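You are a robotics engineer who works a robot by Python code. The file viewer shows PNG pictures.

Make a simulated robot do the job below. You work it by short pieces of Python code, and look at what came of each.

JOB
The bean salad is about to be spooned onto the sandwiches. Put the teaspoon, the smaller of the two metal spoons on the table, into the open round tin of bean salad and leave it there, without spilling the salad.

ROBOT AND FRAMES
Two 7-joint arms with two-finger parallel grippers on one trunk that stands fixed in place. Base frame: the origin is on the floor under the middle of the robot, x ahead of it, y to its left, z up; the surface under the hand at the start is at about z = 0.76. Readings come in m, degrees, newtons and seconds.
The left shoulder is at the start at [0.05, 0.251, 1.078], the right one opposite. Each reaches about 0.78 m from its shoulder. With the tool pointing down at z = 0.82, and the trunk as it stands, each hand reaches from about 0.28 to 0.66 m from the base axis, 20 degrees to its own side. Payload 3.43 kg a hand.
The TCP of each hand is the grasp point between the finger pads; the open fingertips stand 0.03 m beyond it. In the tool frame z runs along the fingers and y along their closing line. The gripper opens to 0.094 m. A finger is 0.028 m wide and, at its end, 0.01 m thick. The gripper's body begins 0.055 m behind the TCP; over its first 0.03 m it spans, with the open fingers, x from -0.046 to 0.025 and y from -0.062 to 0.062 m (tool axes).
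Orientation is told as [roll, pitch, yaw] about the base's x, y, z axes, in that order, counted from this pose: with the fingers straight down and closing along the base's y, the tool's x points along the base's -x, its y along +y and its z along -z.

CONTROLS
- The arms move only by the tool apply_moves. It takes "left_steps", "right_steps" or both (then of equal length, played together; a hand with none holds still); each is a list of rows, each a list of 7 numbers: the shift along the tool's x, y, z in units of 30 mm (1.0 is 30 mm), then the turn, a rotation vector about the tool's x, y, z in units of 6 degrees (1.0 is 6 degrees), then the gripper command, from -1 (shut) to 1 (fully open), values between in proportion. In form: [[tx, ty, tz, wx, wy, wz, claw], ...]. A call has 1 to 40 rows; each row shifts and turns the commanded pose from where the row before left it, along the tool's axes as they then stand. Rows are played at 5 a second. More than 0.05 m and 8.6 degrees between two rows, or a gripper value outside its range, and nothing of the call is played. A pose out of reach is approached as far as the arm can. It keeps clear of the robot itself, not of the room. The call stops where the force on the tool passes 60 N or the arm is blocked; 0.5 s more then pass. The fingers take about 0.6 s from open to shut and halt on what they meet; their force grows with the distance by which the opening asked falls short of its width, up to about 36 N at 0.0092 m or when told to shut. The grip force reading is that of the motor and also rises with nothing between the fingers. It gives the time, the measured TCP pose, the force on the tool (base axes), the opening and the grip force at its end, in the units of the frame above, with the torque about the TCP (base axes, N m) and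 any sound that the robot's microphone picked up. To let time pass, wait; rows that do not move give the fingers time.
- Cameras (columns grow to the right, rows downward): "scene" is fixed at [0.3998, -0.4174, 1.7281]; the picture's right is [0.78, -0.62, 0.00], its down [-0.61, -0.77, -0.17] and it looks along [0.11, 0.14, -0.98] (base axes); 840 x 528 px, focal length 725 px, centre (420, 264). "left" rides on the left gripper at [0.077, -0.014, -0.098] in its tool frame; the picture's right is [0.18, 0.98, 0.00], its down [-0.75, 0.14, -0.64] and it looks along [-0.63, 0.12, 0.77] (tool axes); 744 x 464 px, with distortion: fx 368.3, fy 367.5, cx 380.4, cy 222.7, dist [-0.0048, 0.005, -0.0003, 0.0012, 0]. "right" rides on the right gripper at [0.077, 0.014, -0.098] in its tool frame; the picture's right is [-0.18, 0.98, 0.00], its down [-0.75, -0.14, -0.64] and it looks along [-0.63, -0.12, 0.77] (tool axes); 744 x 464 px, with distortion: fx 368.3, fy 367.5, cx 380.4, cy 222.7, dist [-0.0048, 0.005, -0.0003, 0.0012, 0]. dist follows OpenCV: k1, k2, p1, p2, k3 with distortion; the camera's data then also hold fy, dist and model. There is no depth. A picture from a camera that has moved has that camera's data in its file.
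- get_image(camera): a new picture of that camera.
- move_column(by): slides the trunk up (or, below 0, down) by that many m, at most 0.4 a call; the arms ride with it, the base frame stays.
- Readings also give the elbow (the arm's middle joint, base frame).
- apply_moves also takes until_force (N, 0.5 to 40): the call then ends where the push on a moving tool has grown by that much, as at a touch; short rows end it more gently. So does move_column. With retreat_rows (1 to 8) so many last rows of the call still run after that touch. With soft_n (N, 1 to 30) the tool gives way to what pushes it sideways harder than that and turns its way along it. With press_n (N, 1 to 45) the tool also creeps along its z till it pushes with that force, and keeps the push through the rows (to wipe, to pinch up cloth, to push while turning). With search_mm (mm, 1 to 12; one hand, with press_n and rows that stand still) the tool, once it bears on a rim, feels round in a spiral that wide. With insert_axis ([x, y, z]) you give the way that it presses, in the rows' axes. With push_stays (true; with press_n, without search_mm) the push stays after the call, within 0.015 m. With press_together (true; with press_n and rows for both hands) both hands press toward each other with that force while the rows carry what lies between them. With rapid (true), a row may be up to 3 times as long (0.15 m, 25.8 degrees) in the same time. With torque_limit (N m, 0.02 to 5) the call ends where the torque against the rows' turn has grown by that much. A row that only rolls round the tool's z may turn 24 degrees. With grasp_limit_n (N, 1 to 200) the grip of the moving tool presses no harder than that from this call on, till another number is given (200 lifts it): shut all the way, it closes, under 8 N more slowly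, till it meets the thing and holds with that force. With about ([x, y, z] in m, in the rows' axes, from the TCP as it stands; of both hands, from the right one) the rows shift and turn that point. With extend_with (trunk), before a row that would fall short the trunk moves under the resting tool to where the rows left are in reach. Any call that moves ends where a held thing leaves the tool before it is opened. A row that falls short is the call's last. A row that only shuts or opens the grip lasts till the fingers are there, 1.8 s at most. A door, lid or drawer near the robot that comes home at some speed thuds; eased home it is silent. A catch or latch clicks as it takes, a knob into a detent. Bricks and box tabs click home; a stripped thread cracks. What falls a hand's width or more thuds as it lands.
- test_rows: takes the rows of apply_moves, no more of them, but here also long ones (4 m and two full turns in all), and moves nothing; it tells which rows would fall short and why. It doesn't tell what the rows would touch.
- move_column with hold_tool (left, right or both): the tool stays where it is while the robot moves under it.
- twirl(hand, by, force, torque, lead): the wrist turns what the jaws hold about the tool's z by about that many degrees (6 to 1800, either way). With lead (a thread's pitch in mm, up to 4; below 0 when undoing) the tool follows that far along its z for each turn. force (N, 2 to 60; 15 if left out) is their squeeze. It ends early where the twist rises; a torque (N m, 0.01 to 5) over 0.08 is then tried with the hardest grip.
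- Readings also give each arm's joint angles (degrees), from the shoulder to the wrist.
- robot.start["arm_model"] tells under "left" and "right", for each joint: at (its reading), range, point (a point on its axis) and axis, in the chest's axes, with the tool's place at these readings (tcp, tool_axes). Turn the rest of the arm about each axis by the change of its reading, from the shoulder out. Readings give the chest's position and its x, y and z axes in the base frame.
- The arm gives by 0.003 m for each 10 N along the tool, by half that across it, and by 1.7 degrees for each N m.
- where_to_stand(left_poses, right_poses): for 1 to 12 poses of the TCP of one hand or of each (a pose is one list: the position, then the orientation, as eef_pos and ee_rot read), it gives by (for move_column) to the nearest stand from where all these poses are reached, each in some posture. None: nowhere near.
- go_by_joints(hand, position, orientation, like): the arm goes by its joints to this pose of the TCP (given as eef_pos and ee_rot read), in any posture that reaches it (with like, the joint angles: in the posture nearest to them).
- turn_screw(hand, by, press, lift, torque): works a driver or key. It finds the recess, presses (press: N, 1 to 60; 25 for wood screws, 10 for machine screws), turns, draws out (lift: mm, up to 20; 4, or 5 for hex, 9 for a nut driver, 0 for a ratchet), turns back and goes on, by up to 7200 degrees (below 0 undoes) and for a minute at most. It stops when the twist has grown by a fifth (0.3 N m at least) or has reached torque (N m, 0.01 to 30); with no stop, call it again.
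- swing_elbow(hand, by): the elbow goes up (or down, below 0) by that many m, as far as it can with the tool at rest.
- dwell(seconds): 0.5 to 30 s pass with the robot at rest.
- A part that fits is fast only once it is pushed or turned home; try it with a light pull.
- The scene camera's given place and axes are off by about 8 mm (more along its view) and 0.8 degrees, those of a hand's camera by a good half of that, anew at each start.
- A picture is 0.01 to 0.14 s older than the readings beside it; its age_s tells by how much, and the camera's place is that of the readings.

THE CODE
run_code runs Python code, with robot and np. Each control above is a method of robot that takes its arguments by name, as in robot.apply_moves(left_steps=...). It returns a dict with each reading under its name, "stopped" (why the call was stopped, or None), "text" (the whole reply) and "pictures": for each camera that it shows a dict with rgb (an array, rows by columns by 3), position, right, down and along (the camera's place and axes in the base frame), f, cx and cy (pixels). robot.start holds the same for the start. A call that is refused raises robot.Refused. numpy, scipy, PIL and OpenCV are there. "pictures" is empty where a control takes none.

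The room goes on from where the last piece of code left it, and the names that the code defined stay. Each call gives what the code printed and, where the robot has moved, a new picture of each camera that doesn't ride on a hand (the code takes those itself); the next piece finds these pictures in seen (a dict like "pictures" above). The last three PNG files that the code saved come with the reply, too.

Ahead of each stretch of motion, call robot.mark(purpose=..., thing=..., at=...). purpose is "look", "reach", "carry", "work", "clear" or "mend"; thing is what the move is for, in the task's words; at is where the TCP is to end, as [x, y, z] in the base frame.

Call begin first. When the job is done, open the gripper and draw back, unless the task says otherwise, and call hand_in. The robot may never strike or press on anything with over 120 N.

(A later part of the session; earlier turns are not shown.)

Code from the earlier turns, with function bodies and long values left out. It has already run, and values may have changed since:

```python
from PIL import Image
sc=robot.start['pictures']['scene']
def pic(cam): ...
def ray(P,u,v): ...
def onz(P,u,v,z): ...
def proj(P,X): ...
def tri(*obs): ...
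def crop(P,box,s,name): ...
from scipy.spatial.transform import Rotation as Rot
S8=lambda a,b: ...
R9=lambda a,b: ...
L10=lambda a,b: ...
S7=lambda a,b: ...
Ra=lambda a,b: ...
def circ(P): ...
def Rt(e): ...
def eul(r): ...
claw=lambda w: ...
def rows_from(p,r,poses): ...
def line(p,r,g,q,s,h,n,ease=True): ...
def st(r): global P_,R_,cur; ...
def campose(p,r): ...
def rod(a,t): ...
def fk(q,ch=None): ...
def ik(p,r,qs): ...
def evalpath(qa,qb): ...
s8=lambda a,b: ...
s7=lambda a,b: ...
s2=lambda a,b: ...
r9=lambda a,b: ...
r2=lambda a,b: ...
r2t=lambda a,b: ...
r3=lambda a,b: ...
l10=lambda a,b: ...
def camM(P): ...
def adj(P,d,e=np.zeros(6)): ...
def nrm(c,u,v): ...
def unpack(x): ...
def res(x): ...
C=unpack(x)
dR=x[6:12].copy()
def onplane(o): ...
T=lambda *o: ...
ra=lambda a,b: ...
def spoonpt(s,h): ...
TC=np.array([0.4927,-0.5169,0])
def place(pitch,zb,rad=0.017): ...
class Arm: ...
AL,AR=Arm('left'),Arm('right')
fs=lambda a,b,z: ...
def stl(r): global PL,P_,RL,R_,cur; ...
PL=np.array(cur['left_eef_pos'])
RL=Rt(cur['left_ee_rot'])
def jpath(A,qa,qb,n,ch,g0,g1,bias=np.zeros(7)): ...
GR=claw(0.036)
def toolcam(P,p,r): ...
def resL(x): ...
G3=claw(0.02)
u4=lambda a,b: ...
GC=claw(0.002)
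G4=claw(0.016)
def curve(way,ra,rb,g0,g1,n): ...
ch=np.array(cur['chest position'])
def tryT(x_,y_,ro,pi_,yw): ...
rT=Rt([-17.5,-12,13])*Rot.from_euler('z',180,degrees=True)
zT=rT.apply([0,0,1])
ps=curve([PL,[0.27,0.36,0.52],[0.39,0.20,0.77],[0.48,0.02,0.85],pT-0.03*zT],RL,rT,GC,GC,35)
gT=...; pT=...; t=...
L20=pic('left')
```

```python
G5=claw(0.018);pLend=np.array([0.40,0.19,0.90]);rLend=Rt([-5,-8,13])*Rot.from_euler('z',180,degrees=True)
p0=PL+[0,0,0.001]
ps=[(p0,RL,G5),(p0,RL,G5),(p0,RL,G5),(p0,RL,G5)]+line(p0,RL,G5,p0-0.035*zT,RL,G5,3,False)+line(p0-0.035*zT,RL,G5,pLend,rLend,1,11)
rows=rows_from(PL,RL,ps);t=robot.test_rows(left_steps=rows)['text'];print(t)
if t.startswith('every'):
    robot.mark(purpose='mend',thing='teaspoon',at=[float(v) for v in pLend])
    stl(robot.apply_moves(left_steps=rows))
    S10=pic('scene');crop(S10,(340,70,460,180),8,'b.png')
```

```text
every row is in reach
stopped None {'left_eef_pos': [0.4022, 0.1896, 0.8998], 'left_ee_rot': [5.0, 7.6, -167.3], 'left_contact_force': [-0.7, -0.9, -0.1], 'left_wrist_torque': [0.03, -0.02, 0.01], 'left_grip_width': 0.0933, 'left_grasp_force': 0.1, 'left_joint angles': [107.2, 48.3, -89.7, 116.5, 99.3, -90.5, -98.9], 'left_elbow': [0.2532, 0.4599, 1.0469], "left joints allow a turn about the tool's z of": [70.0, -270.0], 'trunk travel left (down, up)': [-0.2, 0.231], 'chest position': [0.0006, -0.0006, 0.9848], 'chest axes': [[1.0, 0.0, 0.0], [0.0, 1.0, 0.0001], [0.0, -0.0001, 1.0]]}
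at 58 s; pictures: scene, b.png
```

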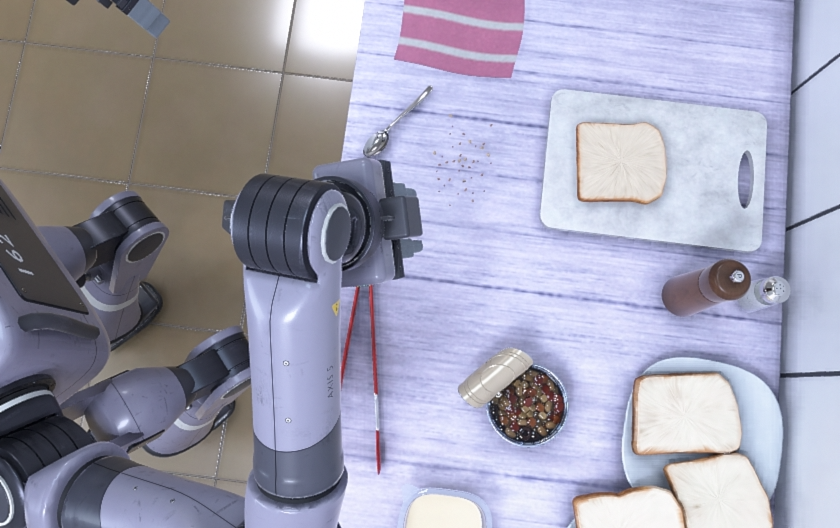

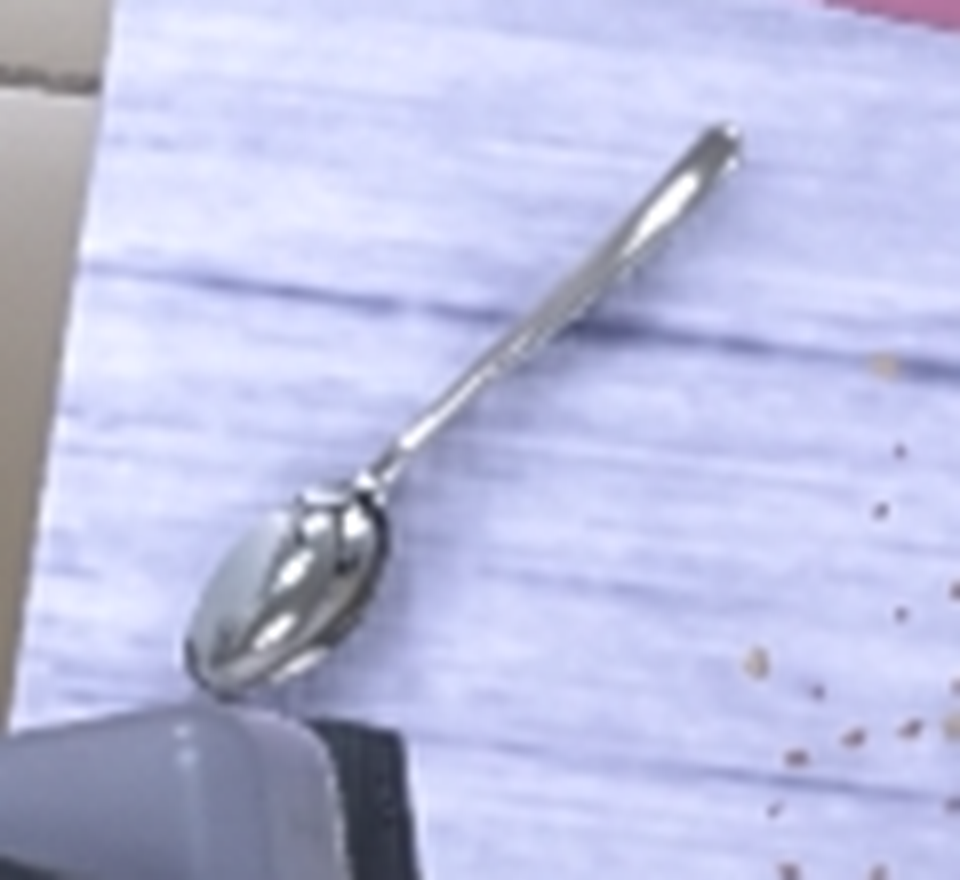

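```python
tt=onz(C['S'],340+198/8,70+690/8,0.7705);te=onz(C['S'],340+737/8,70+124/8,0.7612);tn=onz(C['S'],340+365/8,70+490/8,0.771)
ta=te-tt;ta[2]=0;print(tt,te,tn,np.linalg.norm(ta));ta/=np.linalg.norm(ta);yawT=np.degrees(np.arctan2(ta[1],ta[0]));print(yawT);tnn=np.array([-ta[1],ta[0],0])
rG=Rt([0,-2,yawT]);zG=rG.apply([0,0,1]);g=tt+0.0615*ta;g[2]=0.7597+0.002;pG=g-0.03*zG
ps=curve([P_,[0.555,-0.165,0.93],pG-0.022*zG],R_,rG,GR,G3,12)
t=robot.test_rows(right_steps=rows_from(P_,R_,ps+line(*ps[-1],pG,rG,G3,4)))['text'];print(t,pG)
if t.startswith('every'):
    robot.mark(purpose='reach',thing='teaspoon',at=[float(v) for v in pG])
    st(robot.apply_moves(right_steps=rows_from(P_,R_,ps),grasp_limit_n=200))
    R10=pic('right');crop(R10,(222,0,522,320),4,'a.png')
```

```text
[ 0.5326 -0.1247  0.7705] [ 0.6712 -0.098   0.7612] [ 0.5769 -0.1141  0.771 ] 0.14105448797045864
10.907826900111958
every row is in reach [ 0.592  -0.1132  0.7917]
stopped None {'right_eef_pos': [0.5905, -0.1117, 0.8134], 'right_ee_rot': [0.1, -2.1, 11.1], 'right_contact_force': [0.7, 0.0, 0.2], 'right_wrist_torque': [0.02, 0.0, 0.04], 'right_grip_width': 0.0206, 'right_grasp_force': 0.1, 'right_joint angles': [93.1, 8.9, -92.4, 47.6, 92.8, -88.8, 27.5], 'right_elbow': [0.3463, -0.2771, 0.9984], "right joints allow a turn about the tool's z of": [140.0, -200.0], 'chest position': [0.0003, 0.0004, 0.9837]}
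at 62 s; pictures: scene, a.png
```

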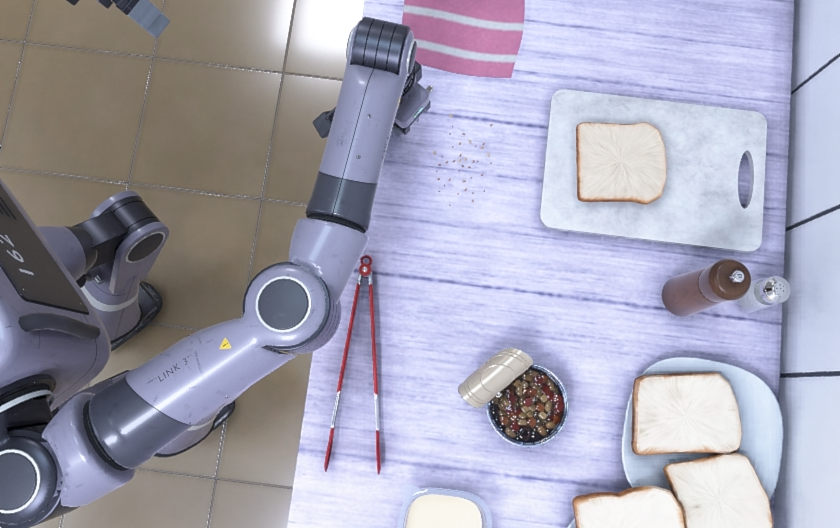

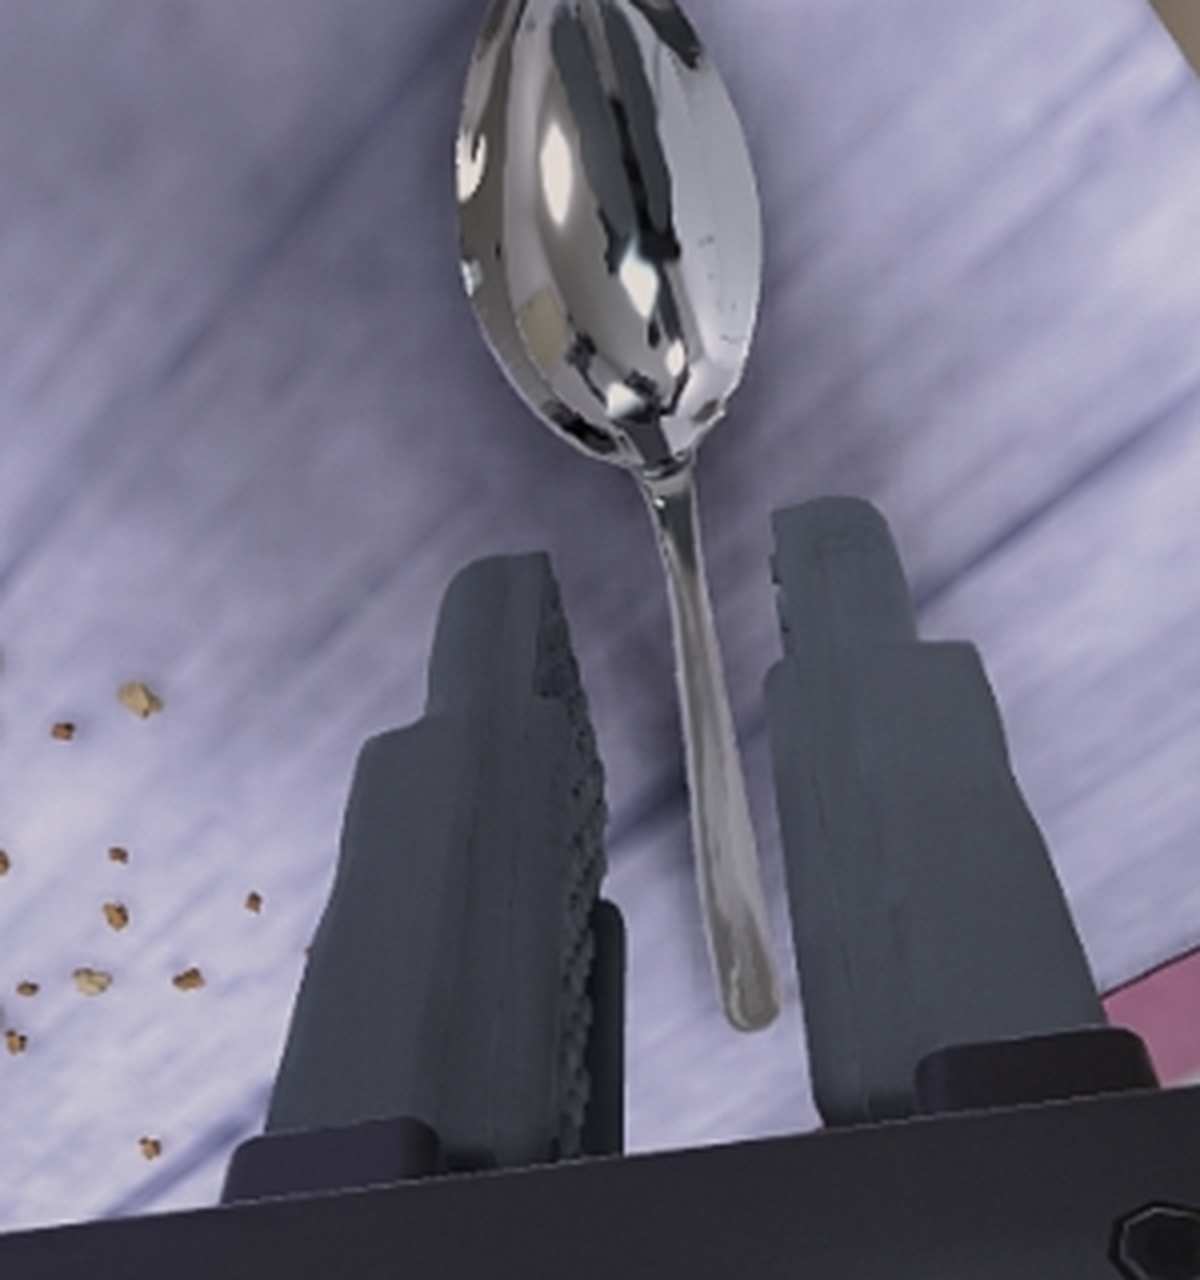

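```python
Q=adj(R10,dR)
nk=onz(Q,*u4(665,467),0.771);en=onz(Q,*u4(753,1031),0.7612);md=onz(Q,*u4(690,600),0.7725)
for p in (nk,md,en,onz(Q,*u4(457,220),0.77),onz(Q,*u4(758,200),0.77)):print(p,(p-tt)@ta,(p-tt)@tnn)
ta2=en-nk;ta2[2]=0;ta2/=np.linalg.norm(ta2);yawT2=np.degrees(np.arctan2(ta2[1],ta2[0]));print(yawT2)
rG=Rt([0,-2,0.5*(yawT+yawT2)]);zG=rG.apply([0,0,1]);g=nk+0.0172*ta2;g[2]=0.7597+0.002;pG=g-0.03*zG;print(pG)
rows=rows_from(P_,R_,line(P_,R_,G3,pG,rG,G4,6))
st(robot.apply_moves(right_steps=rows,until_force=4))
R11=pic('right');crop(R11,(222,0,522,320),3,'a.png')
err=R_.inv().apply(pG-P_);print(err)
if np.linalg.norm(err)<0.003:
    GC2=claw(0.0025)
    st(robot.apply_moves(right_steps=[[0,0,0,0,0,0,GC2]]*4))
    R12=pic('right');crop(R12,(222,0,522,320),3,'b.png');Pg,Rg=P_.copy(),R_
```

```text
[ 0.5792 -0.1117  0.771 ] 0.0481574804049298 0.0038793943936260007
[ 0.5936 -0.1088  0.7725] 0.062872720896441 0.003992836162434872
[ 0.6731 -0.0967  0.7612] 0.1431909508536487 0.0008312312623919579
[ 0.5557 -0.131   0.77  ] 0.021443176110784935 -0.010638343787026753
[ 0.554  -0.1038  0.77  ] 0.02491126445813709 0.01644541992981922
9.07071595770517
[ 0.5952 -0.1092  0.7917]
stopped None {'right_eef_pos': [0.5952, -0.1096, 0.793], 'right_ee_rot': [0.1, -2.0, 10.1], 'right_contact_force': [0.5, -0.3, 0.3], 'right_wrist_torque': [0.0, 0.0, -0.01], 'right_grip_width': 0.0172, 'right_grasp_force': 0.1, 'right_joint angles': [90.9, 7.6, -92.7, 45.0, 91.6, -86.9, 27.3], 'right_elbow': [0.3476, -0.2709, 0.9875], "right joints allow a turn about the tool's z of": [140.0, -200.0], 'chest position': [0.0003, 0.0004, 0.9837]}
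[0.     0.0004 0.0013]
stopped None {'right_eef_pos': [0.5952, -0.1096, 0.7929], 'right_ee_rot': [0.2, -2.0, 10.1], 'right_contact_force': [0.5, -0.5, 0.3], 'right_mean force': [-0.03, -0.06, -0.06], 'right_wrist_torque': [-0.02, 0.03, 0.0], 'right_grip_width': 0.0054, 'right_grasp_force': 11.5, 'right_joint angles': [90.9, 7.6, -92.6, 45.0, 91.6, -86.9, 27.3], 'right_elbow': [0.3476, -0.2709, 0.9875], "right joints allow a turn about the tool's z of": [140.0, -200.0], 'chest position': [0.0003, 0.0004, 0.9837]}
at 65 s; pictures: scene, a.png, b.png
```

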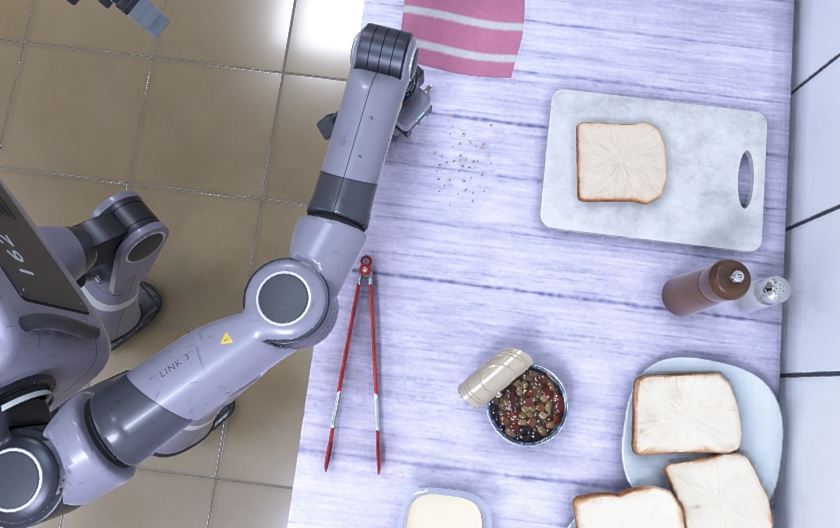

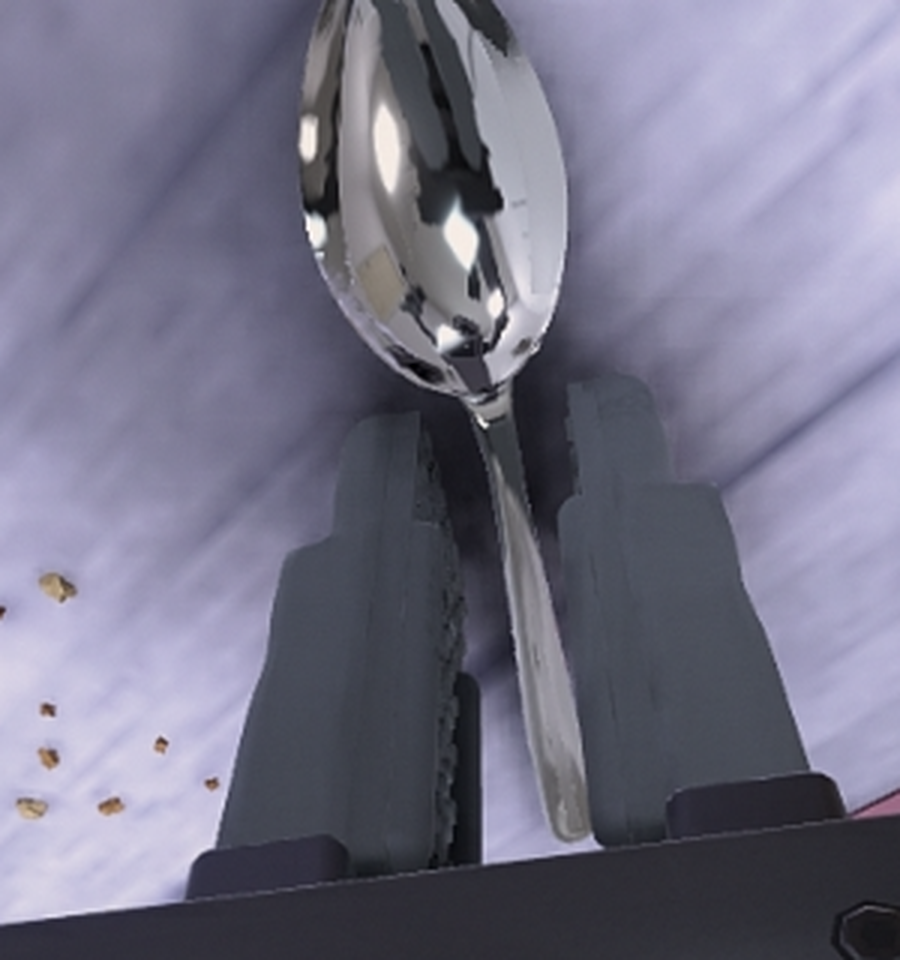

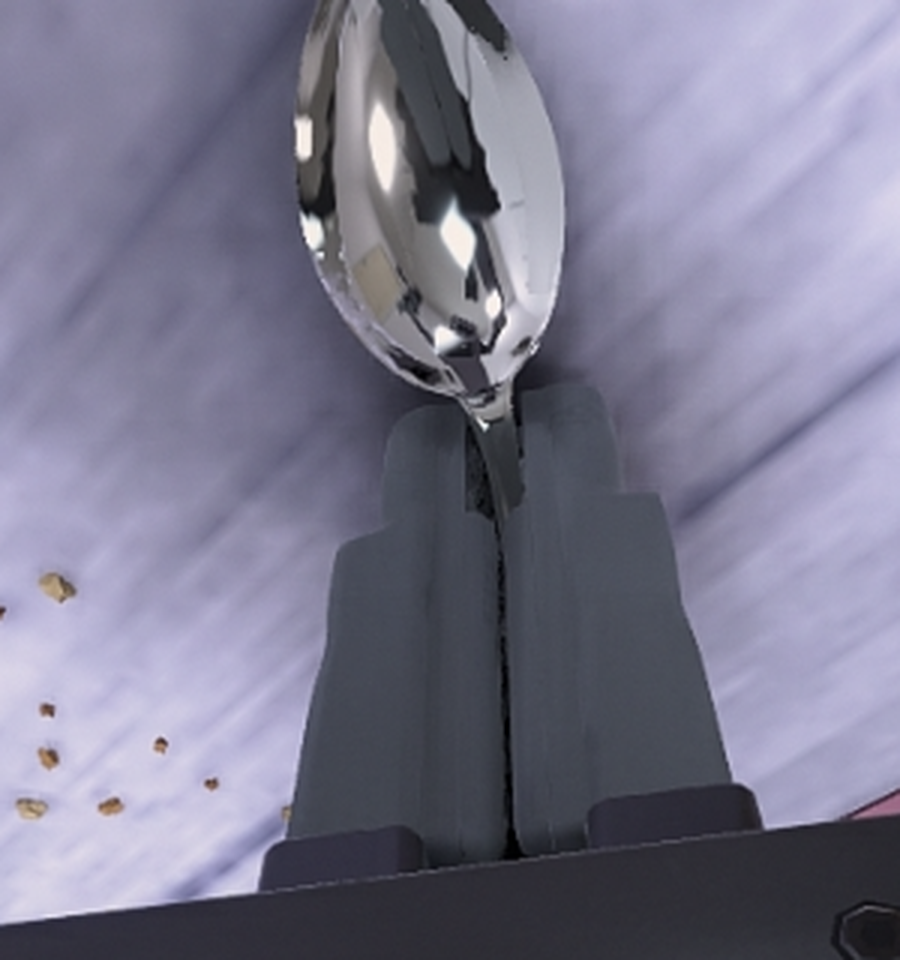

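```python
def sp2(dd,h):
    p=nk+(dd-0.0455)*ta2;p[2]=0.7597+h;t=Rg.inv().apply(p-Pg);t[1]=-0.002*(1-h/0.013);return t
tipT=sp2(0,0.0108);botT=sp2(0.021,0.0003);endT=sp2(0.139,0.001);hT=sp2(0.087,0.0065);print(tipT,botT,endT)
yawP=-7;dP=np.array([np.cos(np.radians(yawP)),np.sin(np.radians(yawP)),0])
def place(pitch,zb,rad=0.013):
    r=Rt([3,-pitch-2,yawP]);b=TC-rad*dP+[0,-0.003,zb];return b-r.apply(botT),r
pp,rp=place(12,0.786)
for n,v in dict(tip=tipT,h=hT,end=endT,f1=[0.013,0,0.03],f2=[-0.013,0,0.03]).items():print(n,pp+rp.apply(v))
ps=curve([P_,P_+[-0.003,-0.012,0.035],[0.578,-0.20,0.875],[0.54,-0.40,0.893],place(12,0.848)[0]+[0.002,0.012,0]],R_,rp,GC2,GC2,19)
ps+=[(place(12,0.838)[0]+[0.001,0.004,0],rp,GC2),(place(12,0.826)[0],rp,GC2),(place(12,0.814)[0],rp,GC2),(place(12,0.806)[0],rp,GC2)]
print(np.array([p+r.apply(botT) for p,r,_ in ps]))
t=robot.test_rows(right_steps=rows_from(P_,R_,ps+line(*ps[-1],*place(22,0.768),GC2,4)))['text'];print(t)
if t.startswith('every'):
    robot.mark(purpose='carry',thing='teaspoon',at=[float(v) for v in pp])
    st(robot.apply_moves(right_steps=rows_from(P_,R_,ps)))
    R13=pic('right');crop(R13,(0,0,744,464),2,'a.png');crop(pic('scene'),(445,330,605,470),6,'b.png')
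```

```text
[ 0.0624 -0.0003  0.0202] [ 0.0417 -0.002   0.0315] [-0.0762 -0.0018  0.0349]
tip [ 0.4574 -0.5145  0.792 ]
h [ 0.5427 -0.5253  0.8058]
end [ 0.5942 -0.5321  0.8112]
f1 [ 0.5073 -0.5198  0.7945]
f2 [ 0.5324 -0.5229  0.8008]
[[ 0.5549 -0.1207  0.7693]
 [ 0.554  -0.1245  0.7827]
 [ 0.5524 -0.1318  0.7982]
 [ 0.5499 -0.1455  0.813 ]
 [ 0.5464 -0.1659  0.8257]
 [ 0.542  -0.1919  0.8358]
 [ 0.5372 -0.2207  0.8435]
 [ 0.5322 -0.2505  0.8493]
 [ 0.5271 -0.2806  0.8531]
 [ 0.5219 -0.3106  0.8551]
 [ 0.5165 -0.3401  0.8557]
 [ 0.5111 -0.3688  0.8552]
 [ 0.5057 -0.3963  0.8542]
 [ 0.5003 -0.422   0.853 ]
 [ 0.4953 -0.4456  0.8517]
 [ 0.4907 -0.4663  0.8505]
 [ 0.4868 -0.4837  0.8494]
 [ 0.4838 -0.4972  0.8486]
 [ 0.4818 -0.5063  0.848 ]
 [ 0.4808 -0.5143  0.838 ]
 [ 0.4798 -0.5183  0.826 ]
 [ 0.4798 -0.5183  0.814 ]
 [ 0.4798 -0.5183  0.806 ]]
every row is in reach
stopped None {'right_eef_pos': [0.5099, -0.5213, 0.848], 'right_ee_rot': [2.6, -14.0, -7.1], 'right_contact_force': [1.0, -0.2, -0.5], 'right_wrist_torque': [0.02, -0.03, 0.0], 'right_grip_width': 0.0054, 'right_grasp_force': 10.8, 'right_joint angles': [98.3, 68.6, -92.4, 71.8, 91.3, -81.6, 10.1], 'right_elbow': [0.1757, -0.5216, 1.0055], "right joints allow a turn about the tool's z of": [160.0, -180.0], 'chest position': [0.0004, 0.0004, 0.9838]}
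at 70 s; pictures: scene, a.png, b.png
```

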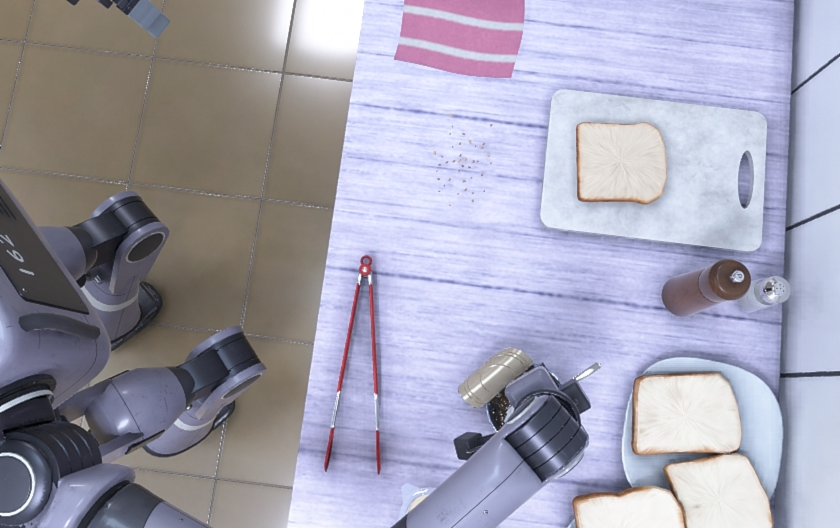

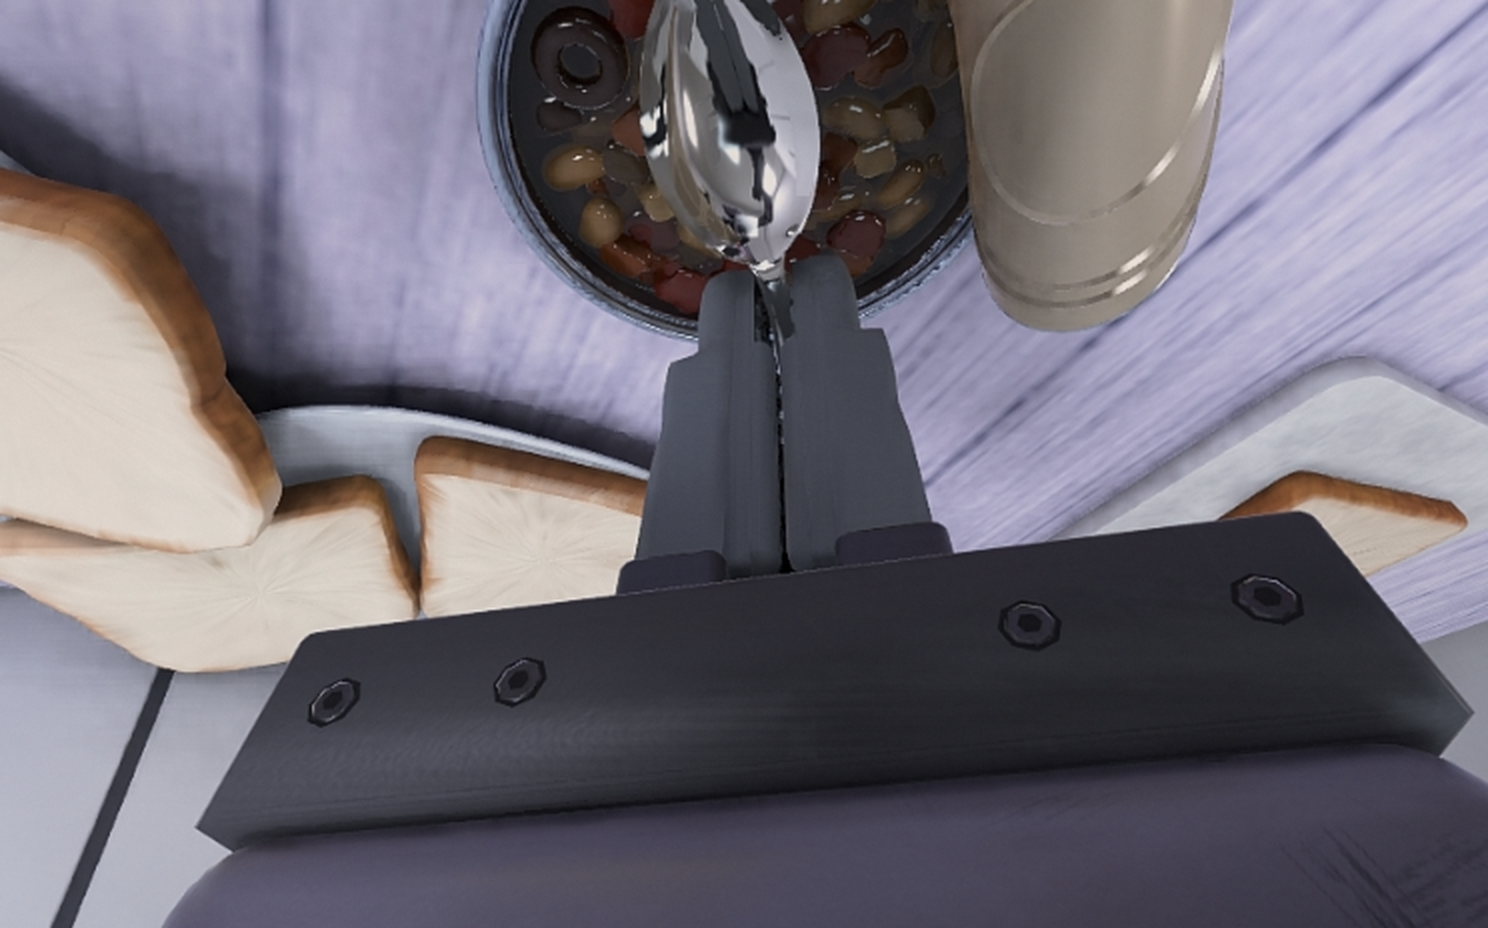

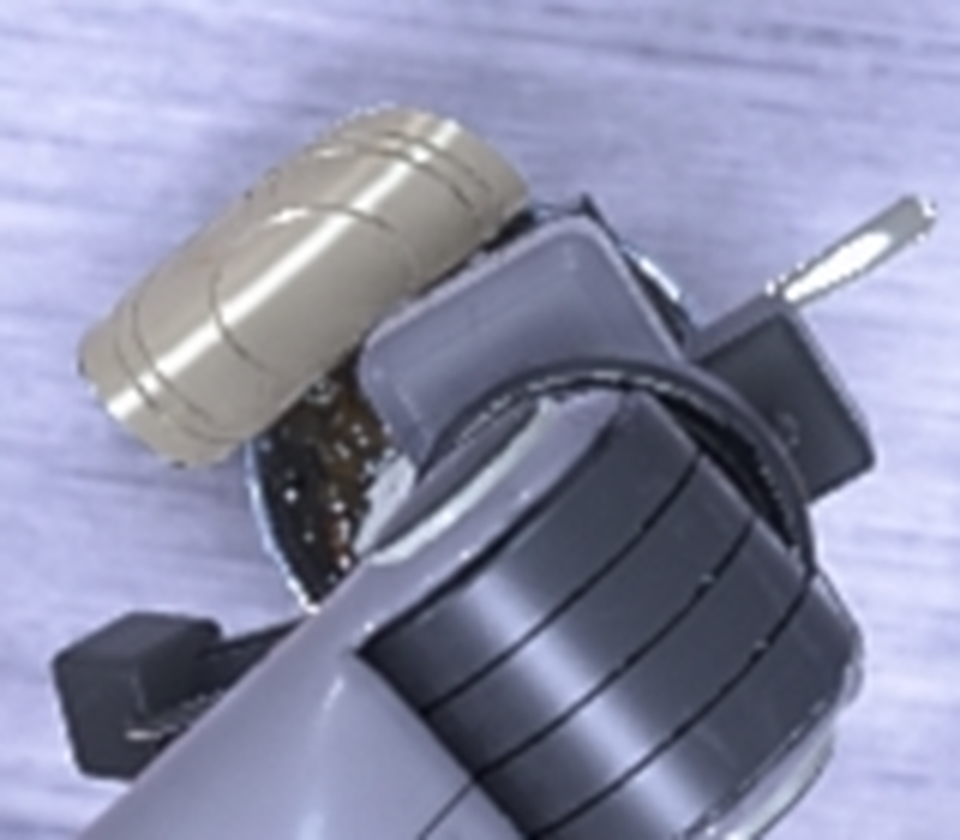

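```python
Q=adj(R13,dR)
print('olive',tri((Q,289,29),(C['R2'],*r2t(177,617)[1:]),(C['S'],*s7(558,722)[1:])))
rp_=[onz(Q,a/2,b/2,0.796) for a,b in [(487,10),(475,90),(490,180),(545,265),(620,318),(690,342),(880,315),(965,245)]]
c,r_=circ(rp_);print(c,r_,[round(float(np.linalg.norm((p-TC)[:2])),4) for p in rp_])
if np.linalg.norm(c-TC[:2])<0.005:
    ps=line(P_,R_,GC2,*place(12,0.792),GC2,4,False)+line(*place(12,0.792),GC2,*place(12,0.779),GC2,10,False)
    st(robot.apply_moves(right_steps=rows_from(P_,R_,ps),until_force=1.5))
    for n,v in dict(bot=botT,tip=tipT,h=hT,end=endT,f1=[0.013,0,0.03],f2=[-0.013,0,0.03]).items():print(n,P_+R_.apply(v))
    R14=pic('right');crop(R14,(222,0,522,250),4,'a.png')
```

```text
olive (array([ 0.4691, -0.5428,  0.7896]), [np.float64(0.0006838381302836928), np.float64(0.0004073260011196567), np.float64(0.0005874443912783581)])
[ 0.4951 -0.5176] 0.052584869750109654 [0.0513, 0.0518, 0.0529, 0.0537, 0.0541, 0.0549, 0.0553, 0.0534]
stopped None {'right_eef_pos': [0.5121, -0.5231, 0.8191], 'right_ee_rot': [3.3, -13.9, -7.4], 'right_contact_force': [-0.3, 0.7, 0.1], 'right_wrist_torque': [0.0, 0.02, 0.02], 'right_grip_width': 0.0054, 'right_grasp_force': 11.2, 'right_joint angles': [94.3, 68.4, -92.5, 70.8, 92.0, -77.7, 9.3], 'right_elbow': [0.1776, -0.5206, 0.9945], "right joints allow a turn about the tool's z of": [160.0, -180.0], 'chest position': [0.0003, 0.0004, 0.9841]}
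bot [ 0.4794 -0.519   0.7785]
tip [ 0.457  -0.5151  0.7845]
h [ 0.5423 -0.5264  0.7982]
end [ 0.5938 -0.5335  0.8035]
f1 [ 0.5069 -0.5207  0.7869]
f2 [ 0.532  -0.5239  0.7931]
at 73 s; pictures: scene, a.png
```

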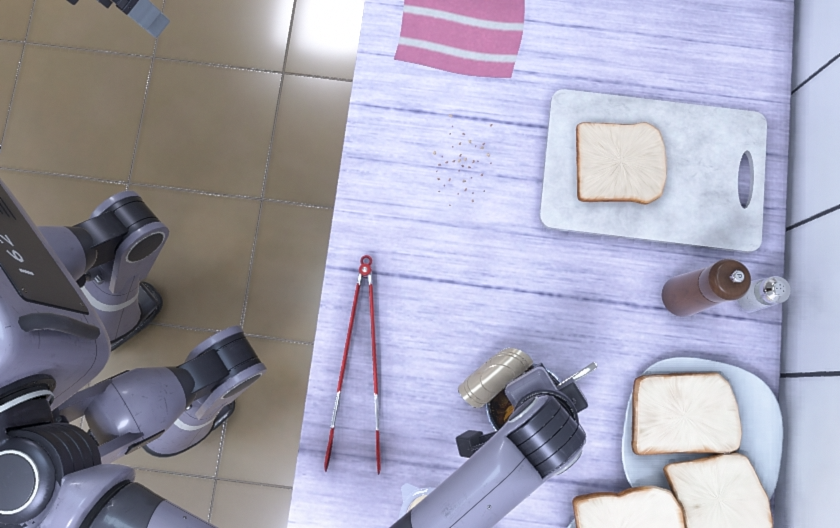

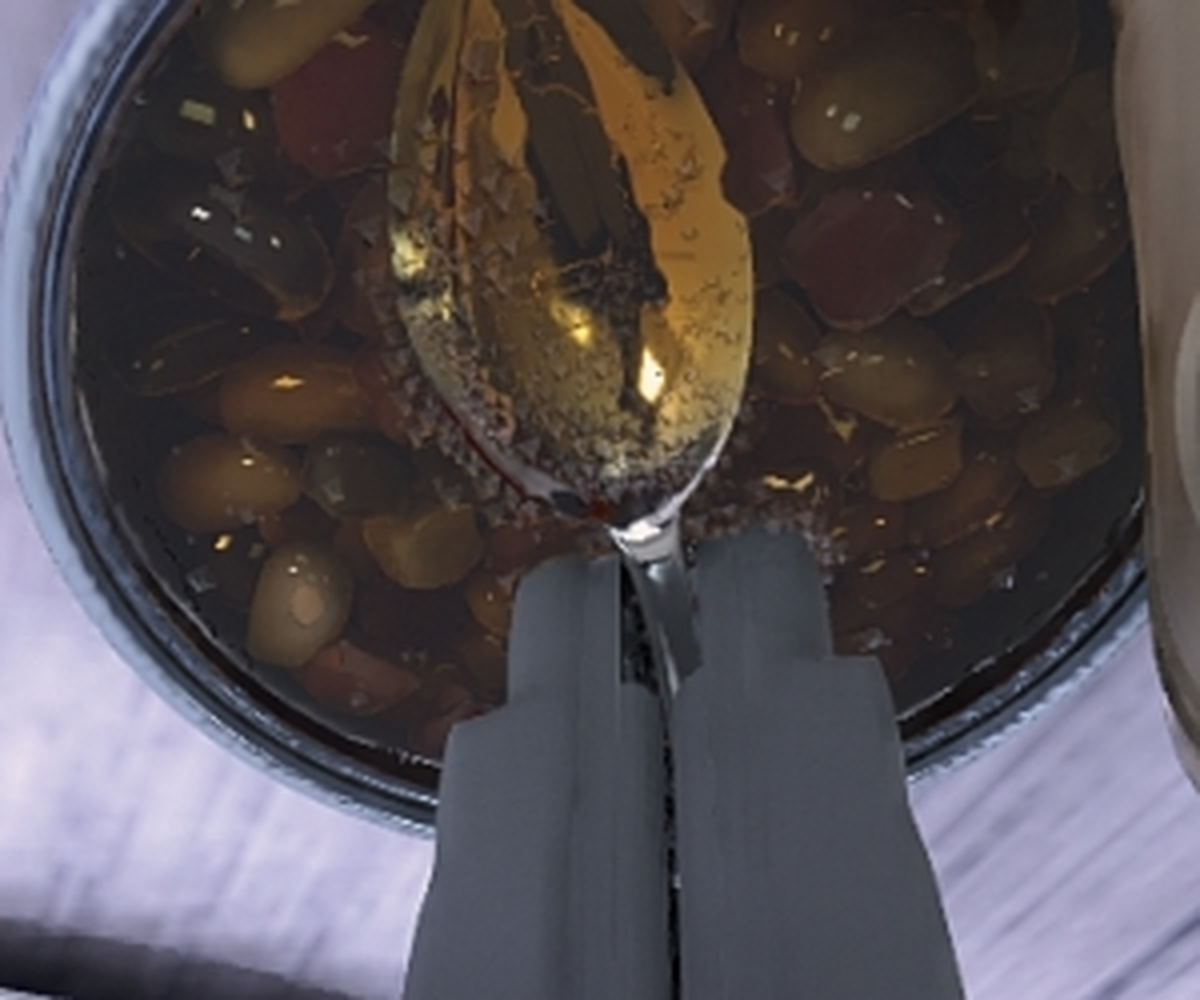

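```python
piv=P_+R_.apply(hT);e0=eul(R_);ps=[]
for i in range(1,9):
    r=Rt([e0[0],e0[1]-12*i/8,e0[2]]);ps.append((piv-r.apply(hT),r,GC2))
print(ps[-1][0]+ps[-1][1].apply(botT),ps[-1][0]+ps[-1][1].apply(tipT),'cam',ps[-1][0]+ps[-1][1].apply([0.077,0.014,-0.098]))
rows=rows_from(P_,R_,ps);t=robot.test_rows(right_steps=rows)['text'];print(t)
if t.startswith('every'):
    robot.mark(purpose='carry',thing='teaspoon',at=[float(v) for v in ps[-1][0]])
    st(robot.apply_moves(right_steps=rows,until_force=1.5))
    for n,v in dict(bot=botT,tip=tipT,h=hT,end=endT,f1=[0.013,0,0.03],f2=[-0.013,0,0.03]).items():print(n,P_+R_.apply(v))
    R15=pic('right');crop(R15,(180,0,580,280),3,'a.png')
```

```text
[ 0.4848 -0.5197  0.7657] [ 0.4617 -0.5157  0.7669] cam [ 0.3981 -0.4999  0.8674]
every row is in reach
stopped stopped in row 6 (right hand): the force on the tool changed by as much as was asked; the commanded pose now lies on the row's line, as far along as the tool got {'right_eef_pos': [0.5111, -0.5226, 0.8162], 'right_ee_rot': [3.3, -20.6, -6.8], 'right_contact_force': [-0.1, 0.2, 0.9], 'right_wrist_torque': [0.03, -0.02, 0.02], 'right_grip_width': 0.0053, 'right_grasp_force': 11.6, 'right_joint angles': [92.7, 73.2, -91.7, 78.1, 89.6, -70.2, 11.4], 'right_elbow': [0.1561, -0.5282, 0.9866], "right joints allow a turn about the tool's z of": [160.0, -180.0], 'chest position': [0.0002, 0.0004, 0.9841]}
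bot [ 0.4833 -0.5194  0.772 ]
tip [ 0.4603 -0.5157  0.7753]
h [ 0.5435 -0.5259  0.799 ]
end [ 0.5941 -0.5323  0.8103]
f1 [ 0.5097 -0.5207  0.7836]
f2 [ 0.5339 -0.5236  0.7927]
at 75 s; pictures: scene, a.png
```

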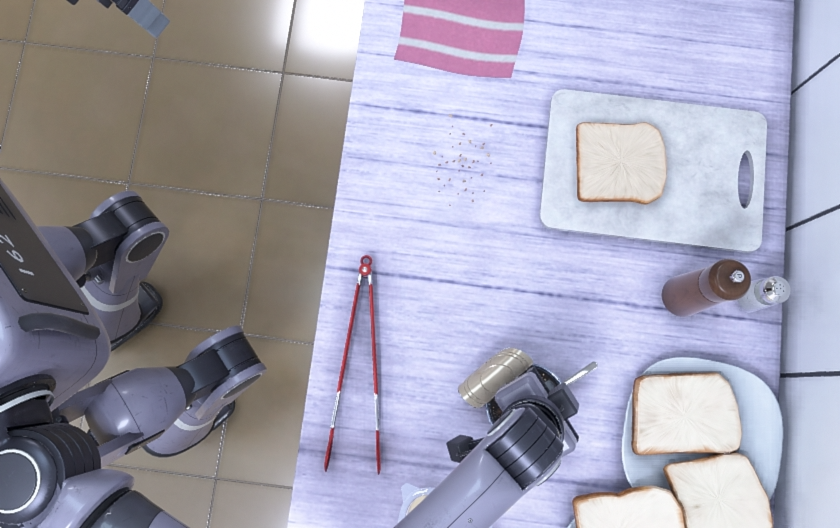

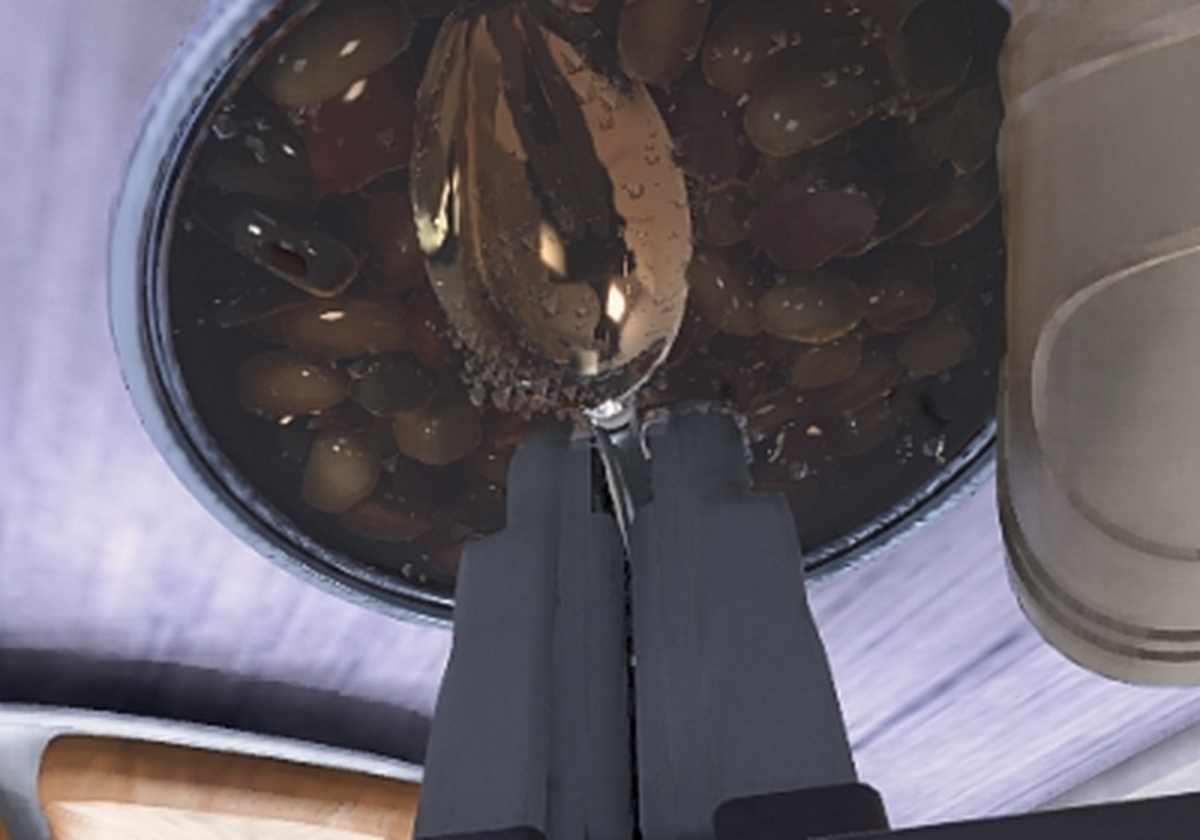

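```python
G6=claw(0.015)
pEnd=np.array([0.43,-0.38,0.95])
robot.mark(purpose='clear',thing='teaspoon',at=[float(v) for v in pEnd])
ps=[(P_,R_,G6)]*4+line(P_,R_,G6,P_+[-0.003,0,0.02],R_,G6,4,False)+line(P_+[-0.003,0,0.02],R_,G6,P_+[-0.018,0.002,0.06],R_,G6,4,False)
st(robot.apply_moves(right_steps=rows_from(P_,R_,ps)));print([l for l in cur['text'].split('\n') if 'heard' in l])
R16=pic('right');crop(R16,(180,0,580,280),3,'a.png');crop(pic('scene'),(445,330,615,470),6,'b.png')
```

```text
stopped None {'right_eef_pos': [0.4923, -0.5189, 0.8768], 'right_ee_rot': [3.1, -21.7, -6.9], 'right_contact_force': [0.3, -1.0, -0.1], 'right_wrist_torque': [0.0, -0.03, 0.0], 'right_grip_width': 0.0153, 'right_grasp_force': 0.0, 'right_joint angles': [98.0, 76.4, -87.1, 83.1, 88.6, -79.0, 13.1], 'right_elbow': [0.1383, -0.5357, 0.9975], "right joints allow a turn about the tool's z of": [150.0, -180.0], 'chest position': [0.0004, 0.0004, 0.9841]}
[]
at 78 s; pictures: scene, a.png, b.png
```

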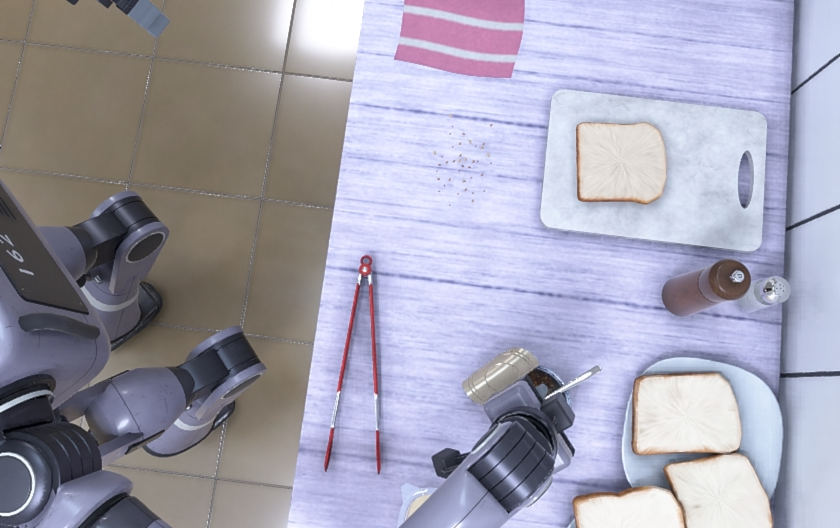

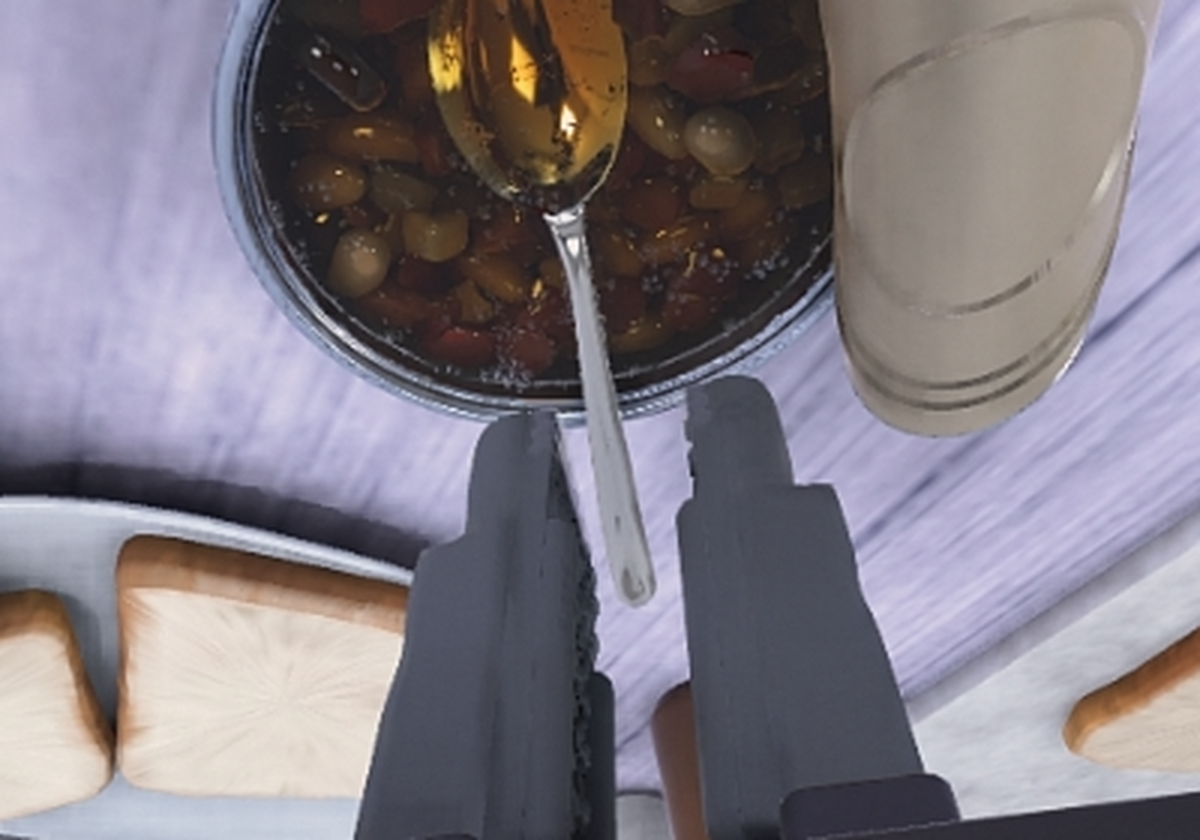

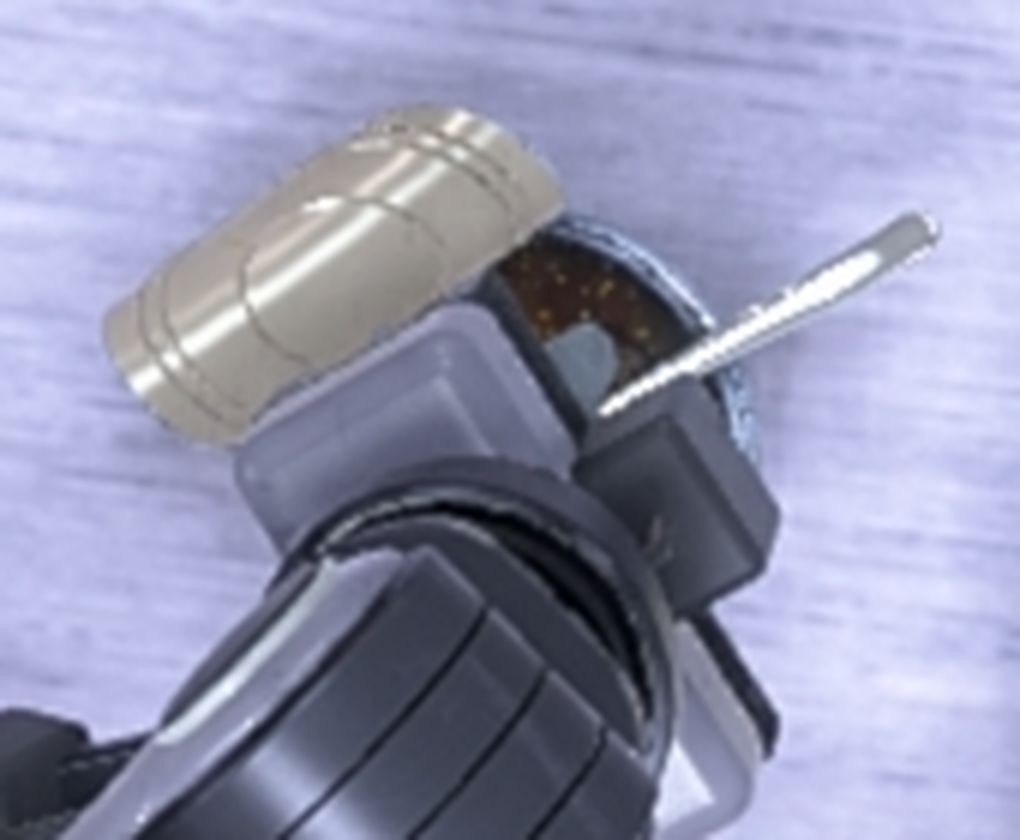

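```python
rows=rows_from(P_,R_,curve([P_,P_+[-0.015,0.015,0.03],pEnd],R_,Rt([0,-12,-15]),G6,1,8))
t=robot.test_rows(right_steps=rows)['text'];print(t)
if t.startswith('every'):
    st(robot.apply_moves(right_steps=rows));print([l for l in cur['text'].split('\n') if 'heard' in l])
SE=pic('scene');crop(SE,(440,320,620,480),6,'a.png');RE=pic('right');crop(RE,(0,0,744,464),2,'b.png')
Image.fromarray(np.clip(np.abs(SE['rgb'].astype(int)-sc['rgb'])*3,0,255).astype('uint8')).save('c.png')
```

```text
every row is in reach
stopped None {'right_eef_pos': [0.4327, -0.3799, 0.9493], 'right_ee_rot': [-0.2, -12.0, -15.1], 'right_contact_force': [0.3, 0.5, 0.2], 'right_wrist_torque': [0.01, -0.03, -0.03], 'right_grip_width': 0.0934, 'right_grasp_force': 0.0, 'right_joint angles': [109.7, 68.2, -85.0, 103.7, 93.3, -103.5, 50.5], 'right_elbow': [0.1715, -0.5208, 1.0297], "right joints allow a turn about the tool's z of": [120.0, -220.0], 'chest position': [0.0003, 0.0004, 0.9841]}
[]
at 81 s; pictures: scene, a.png, b.png, c.png
```

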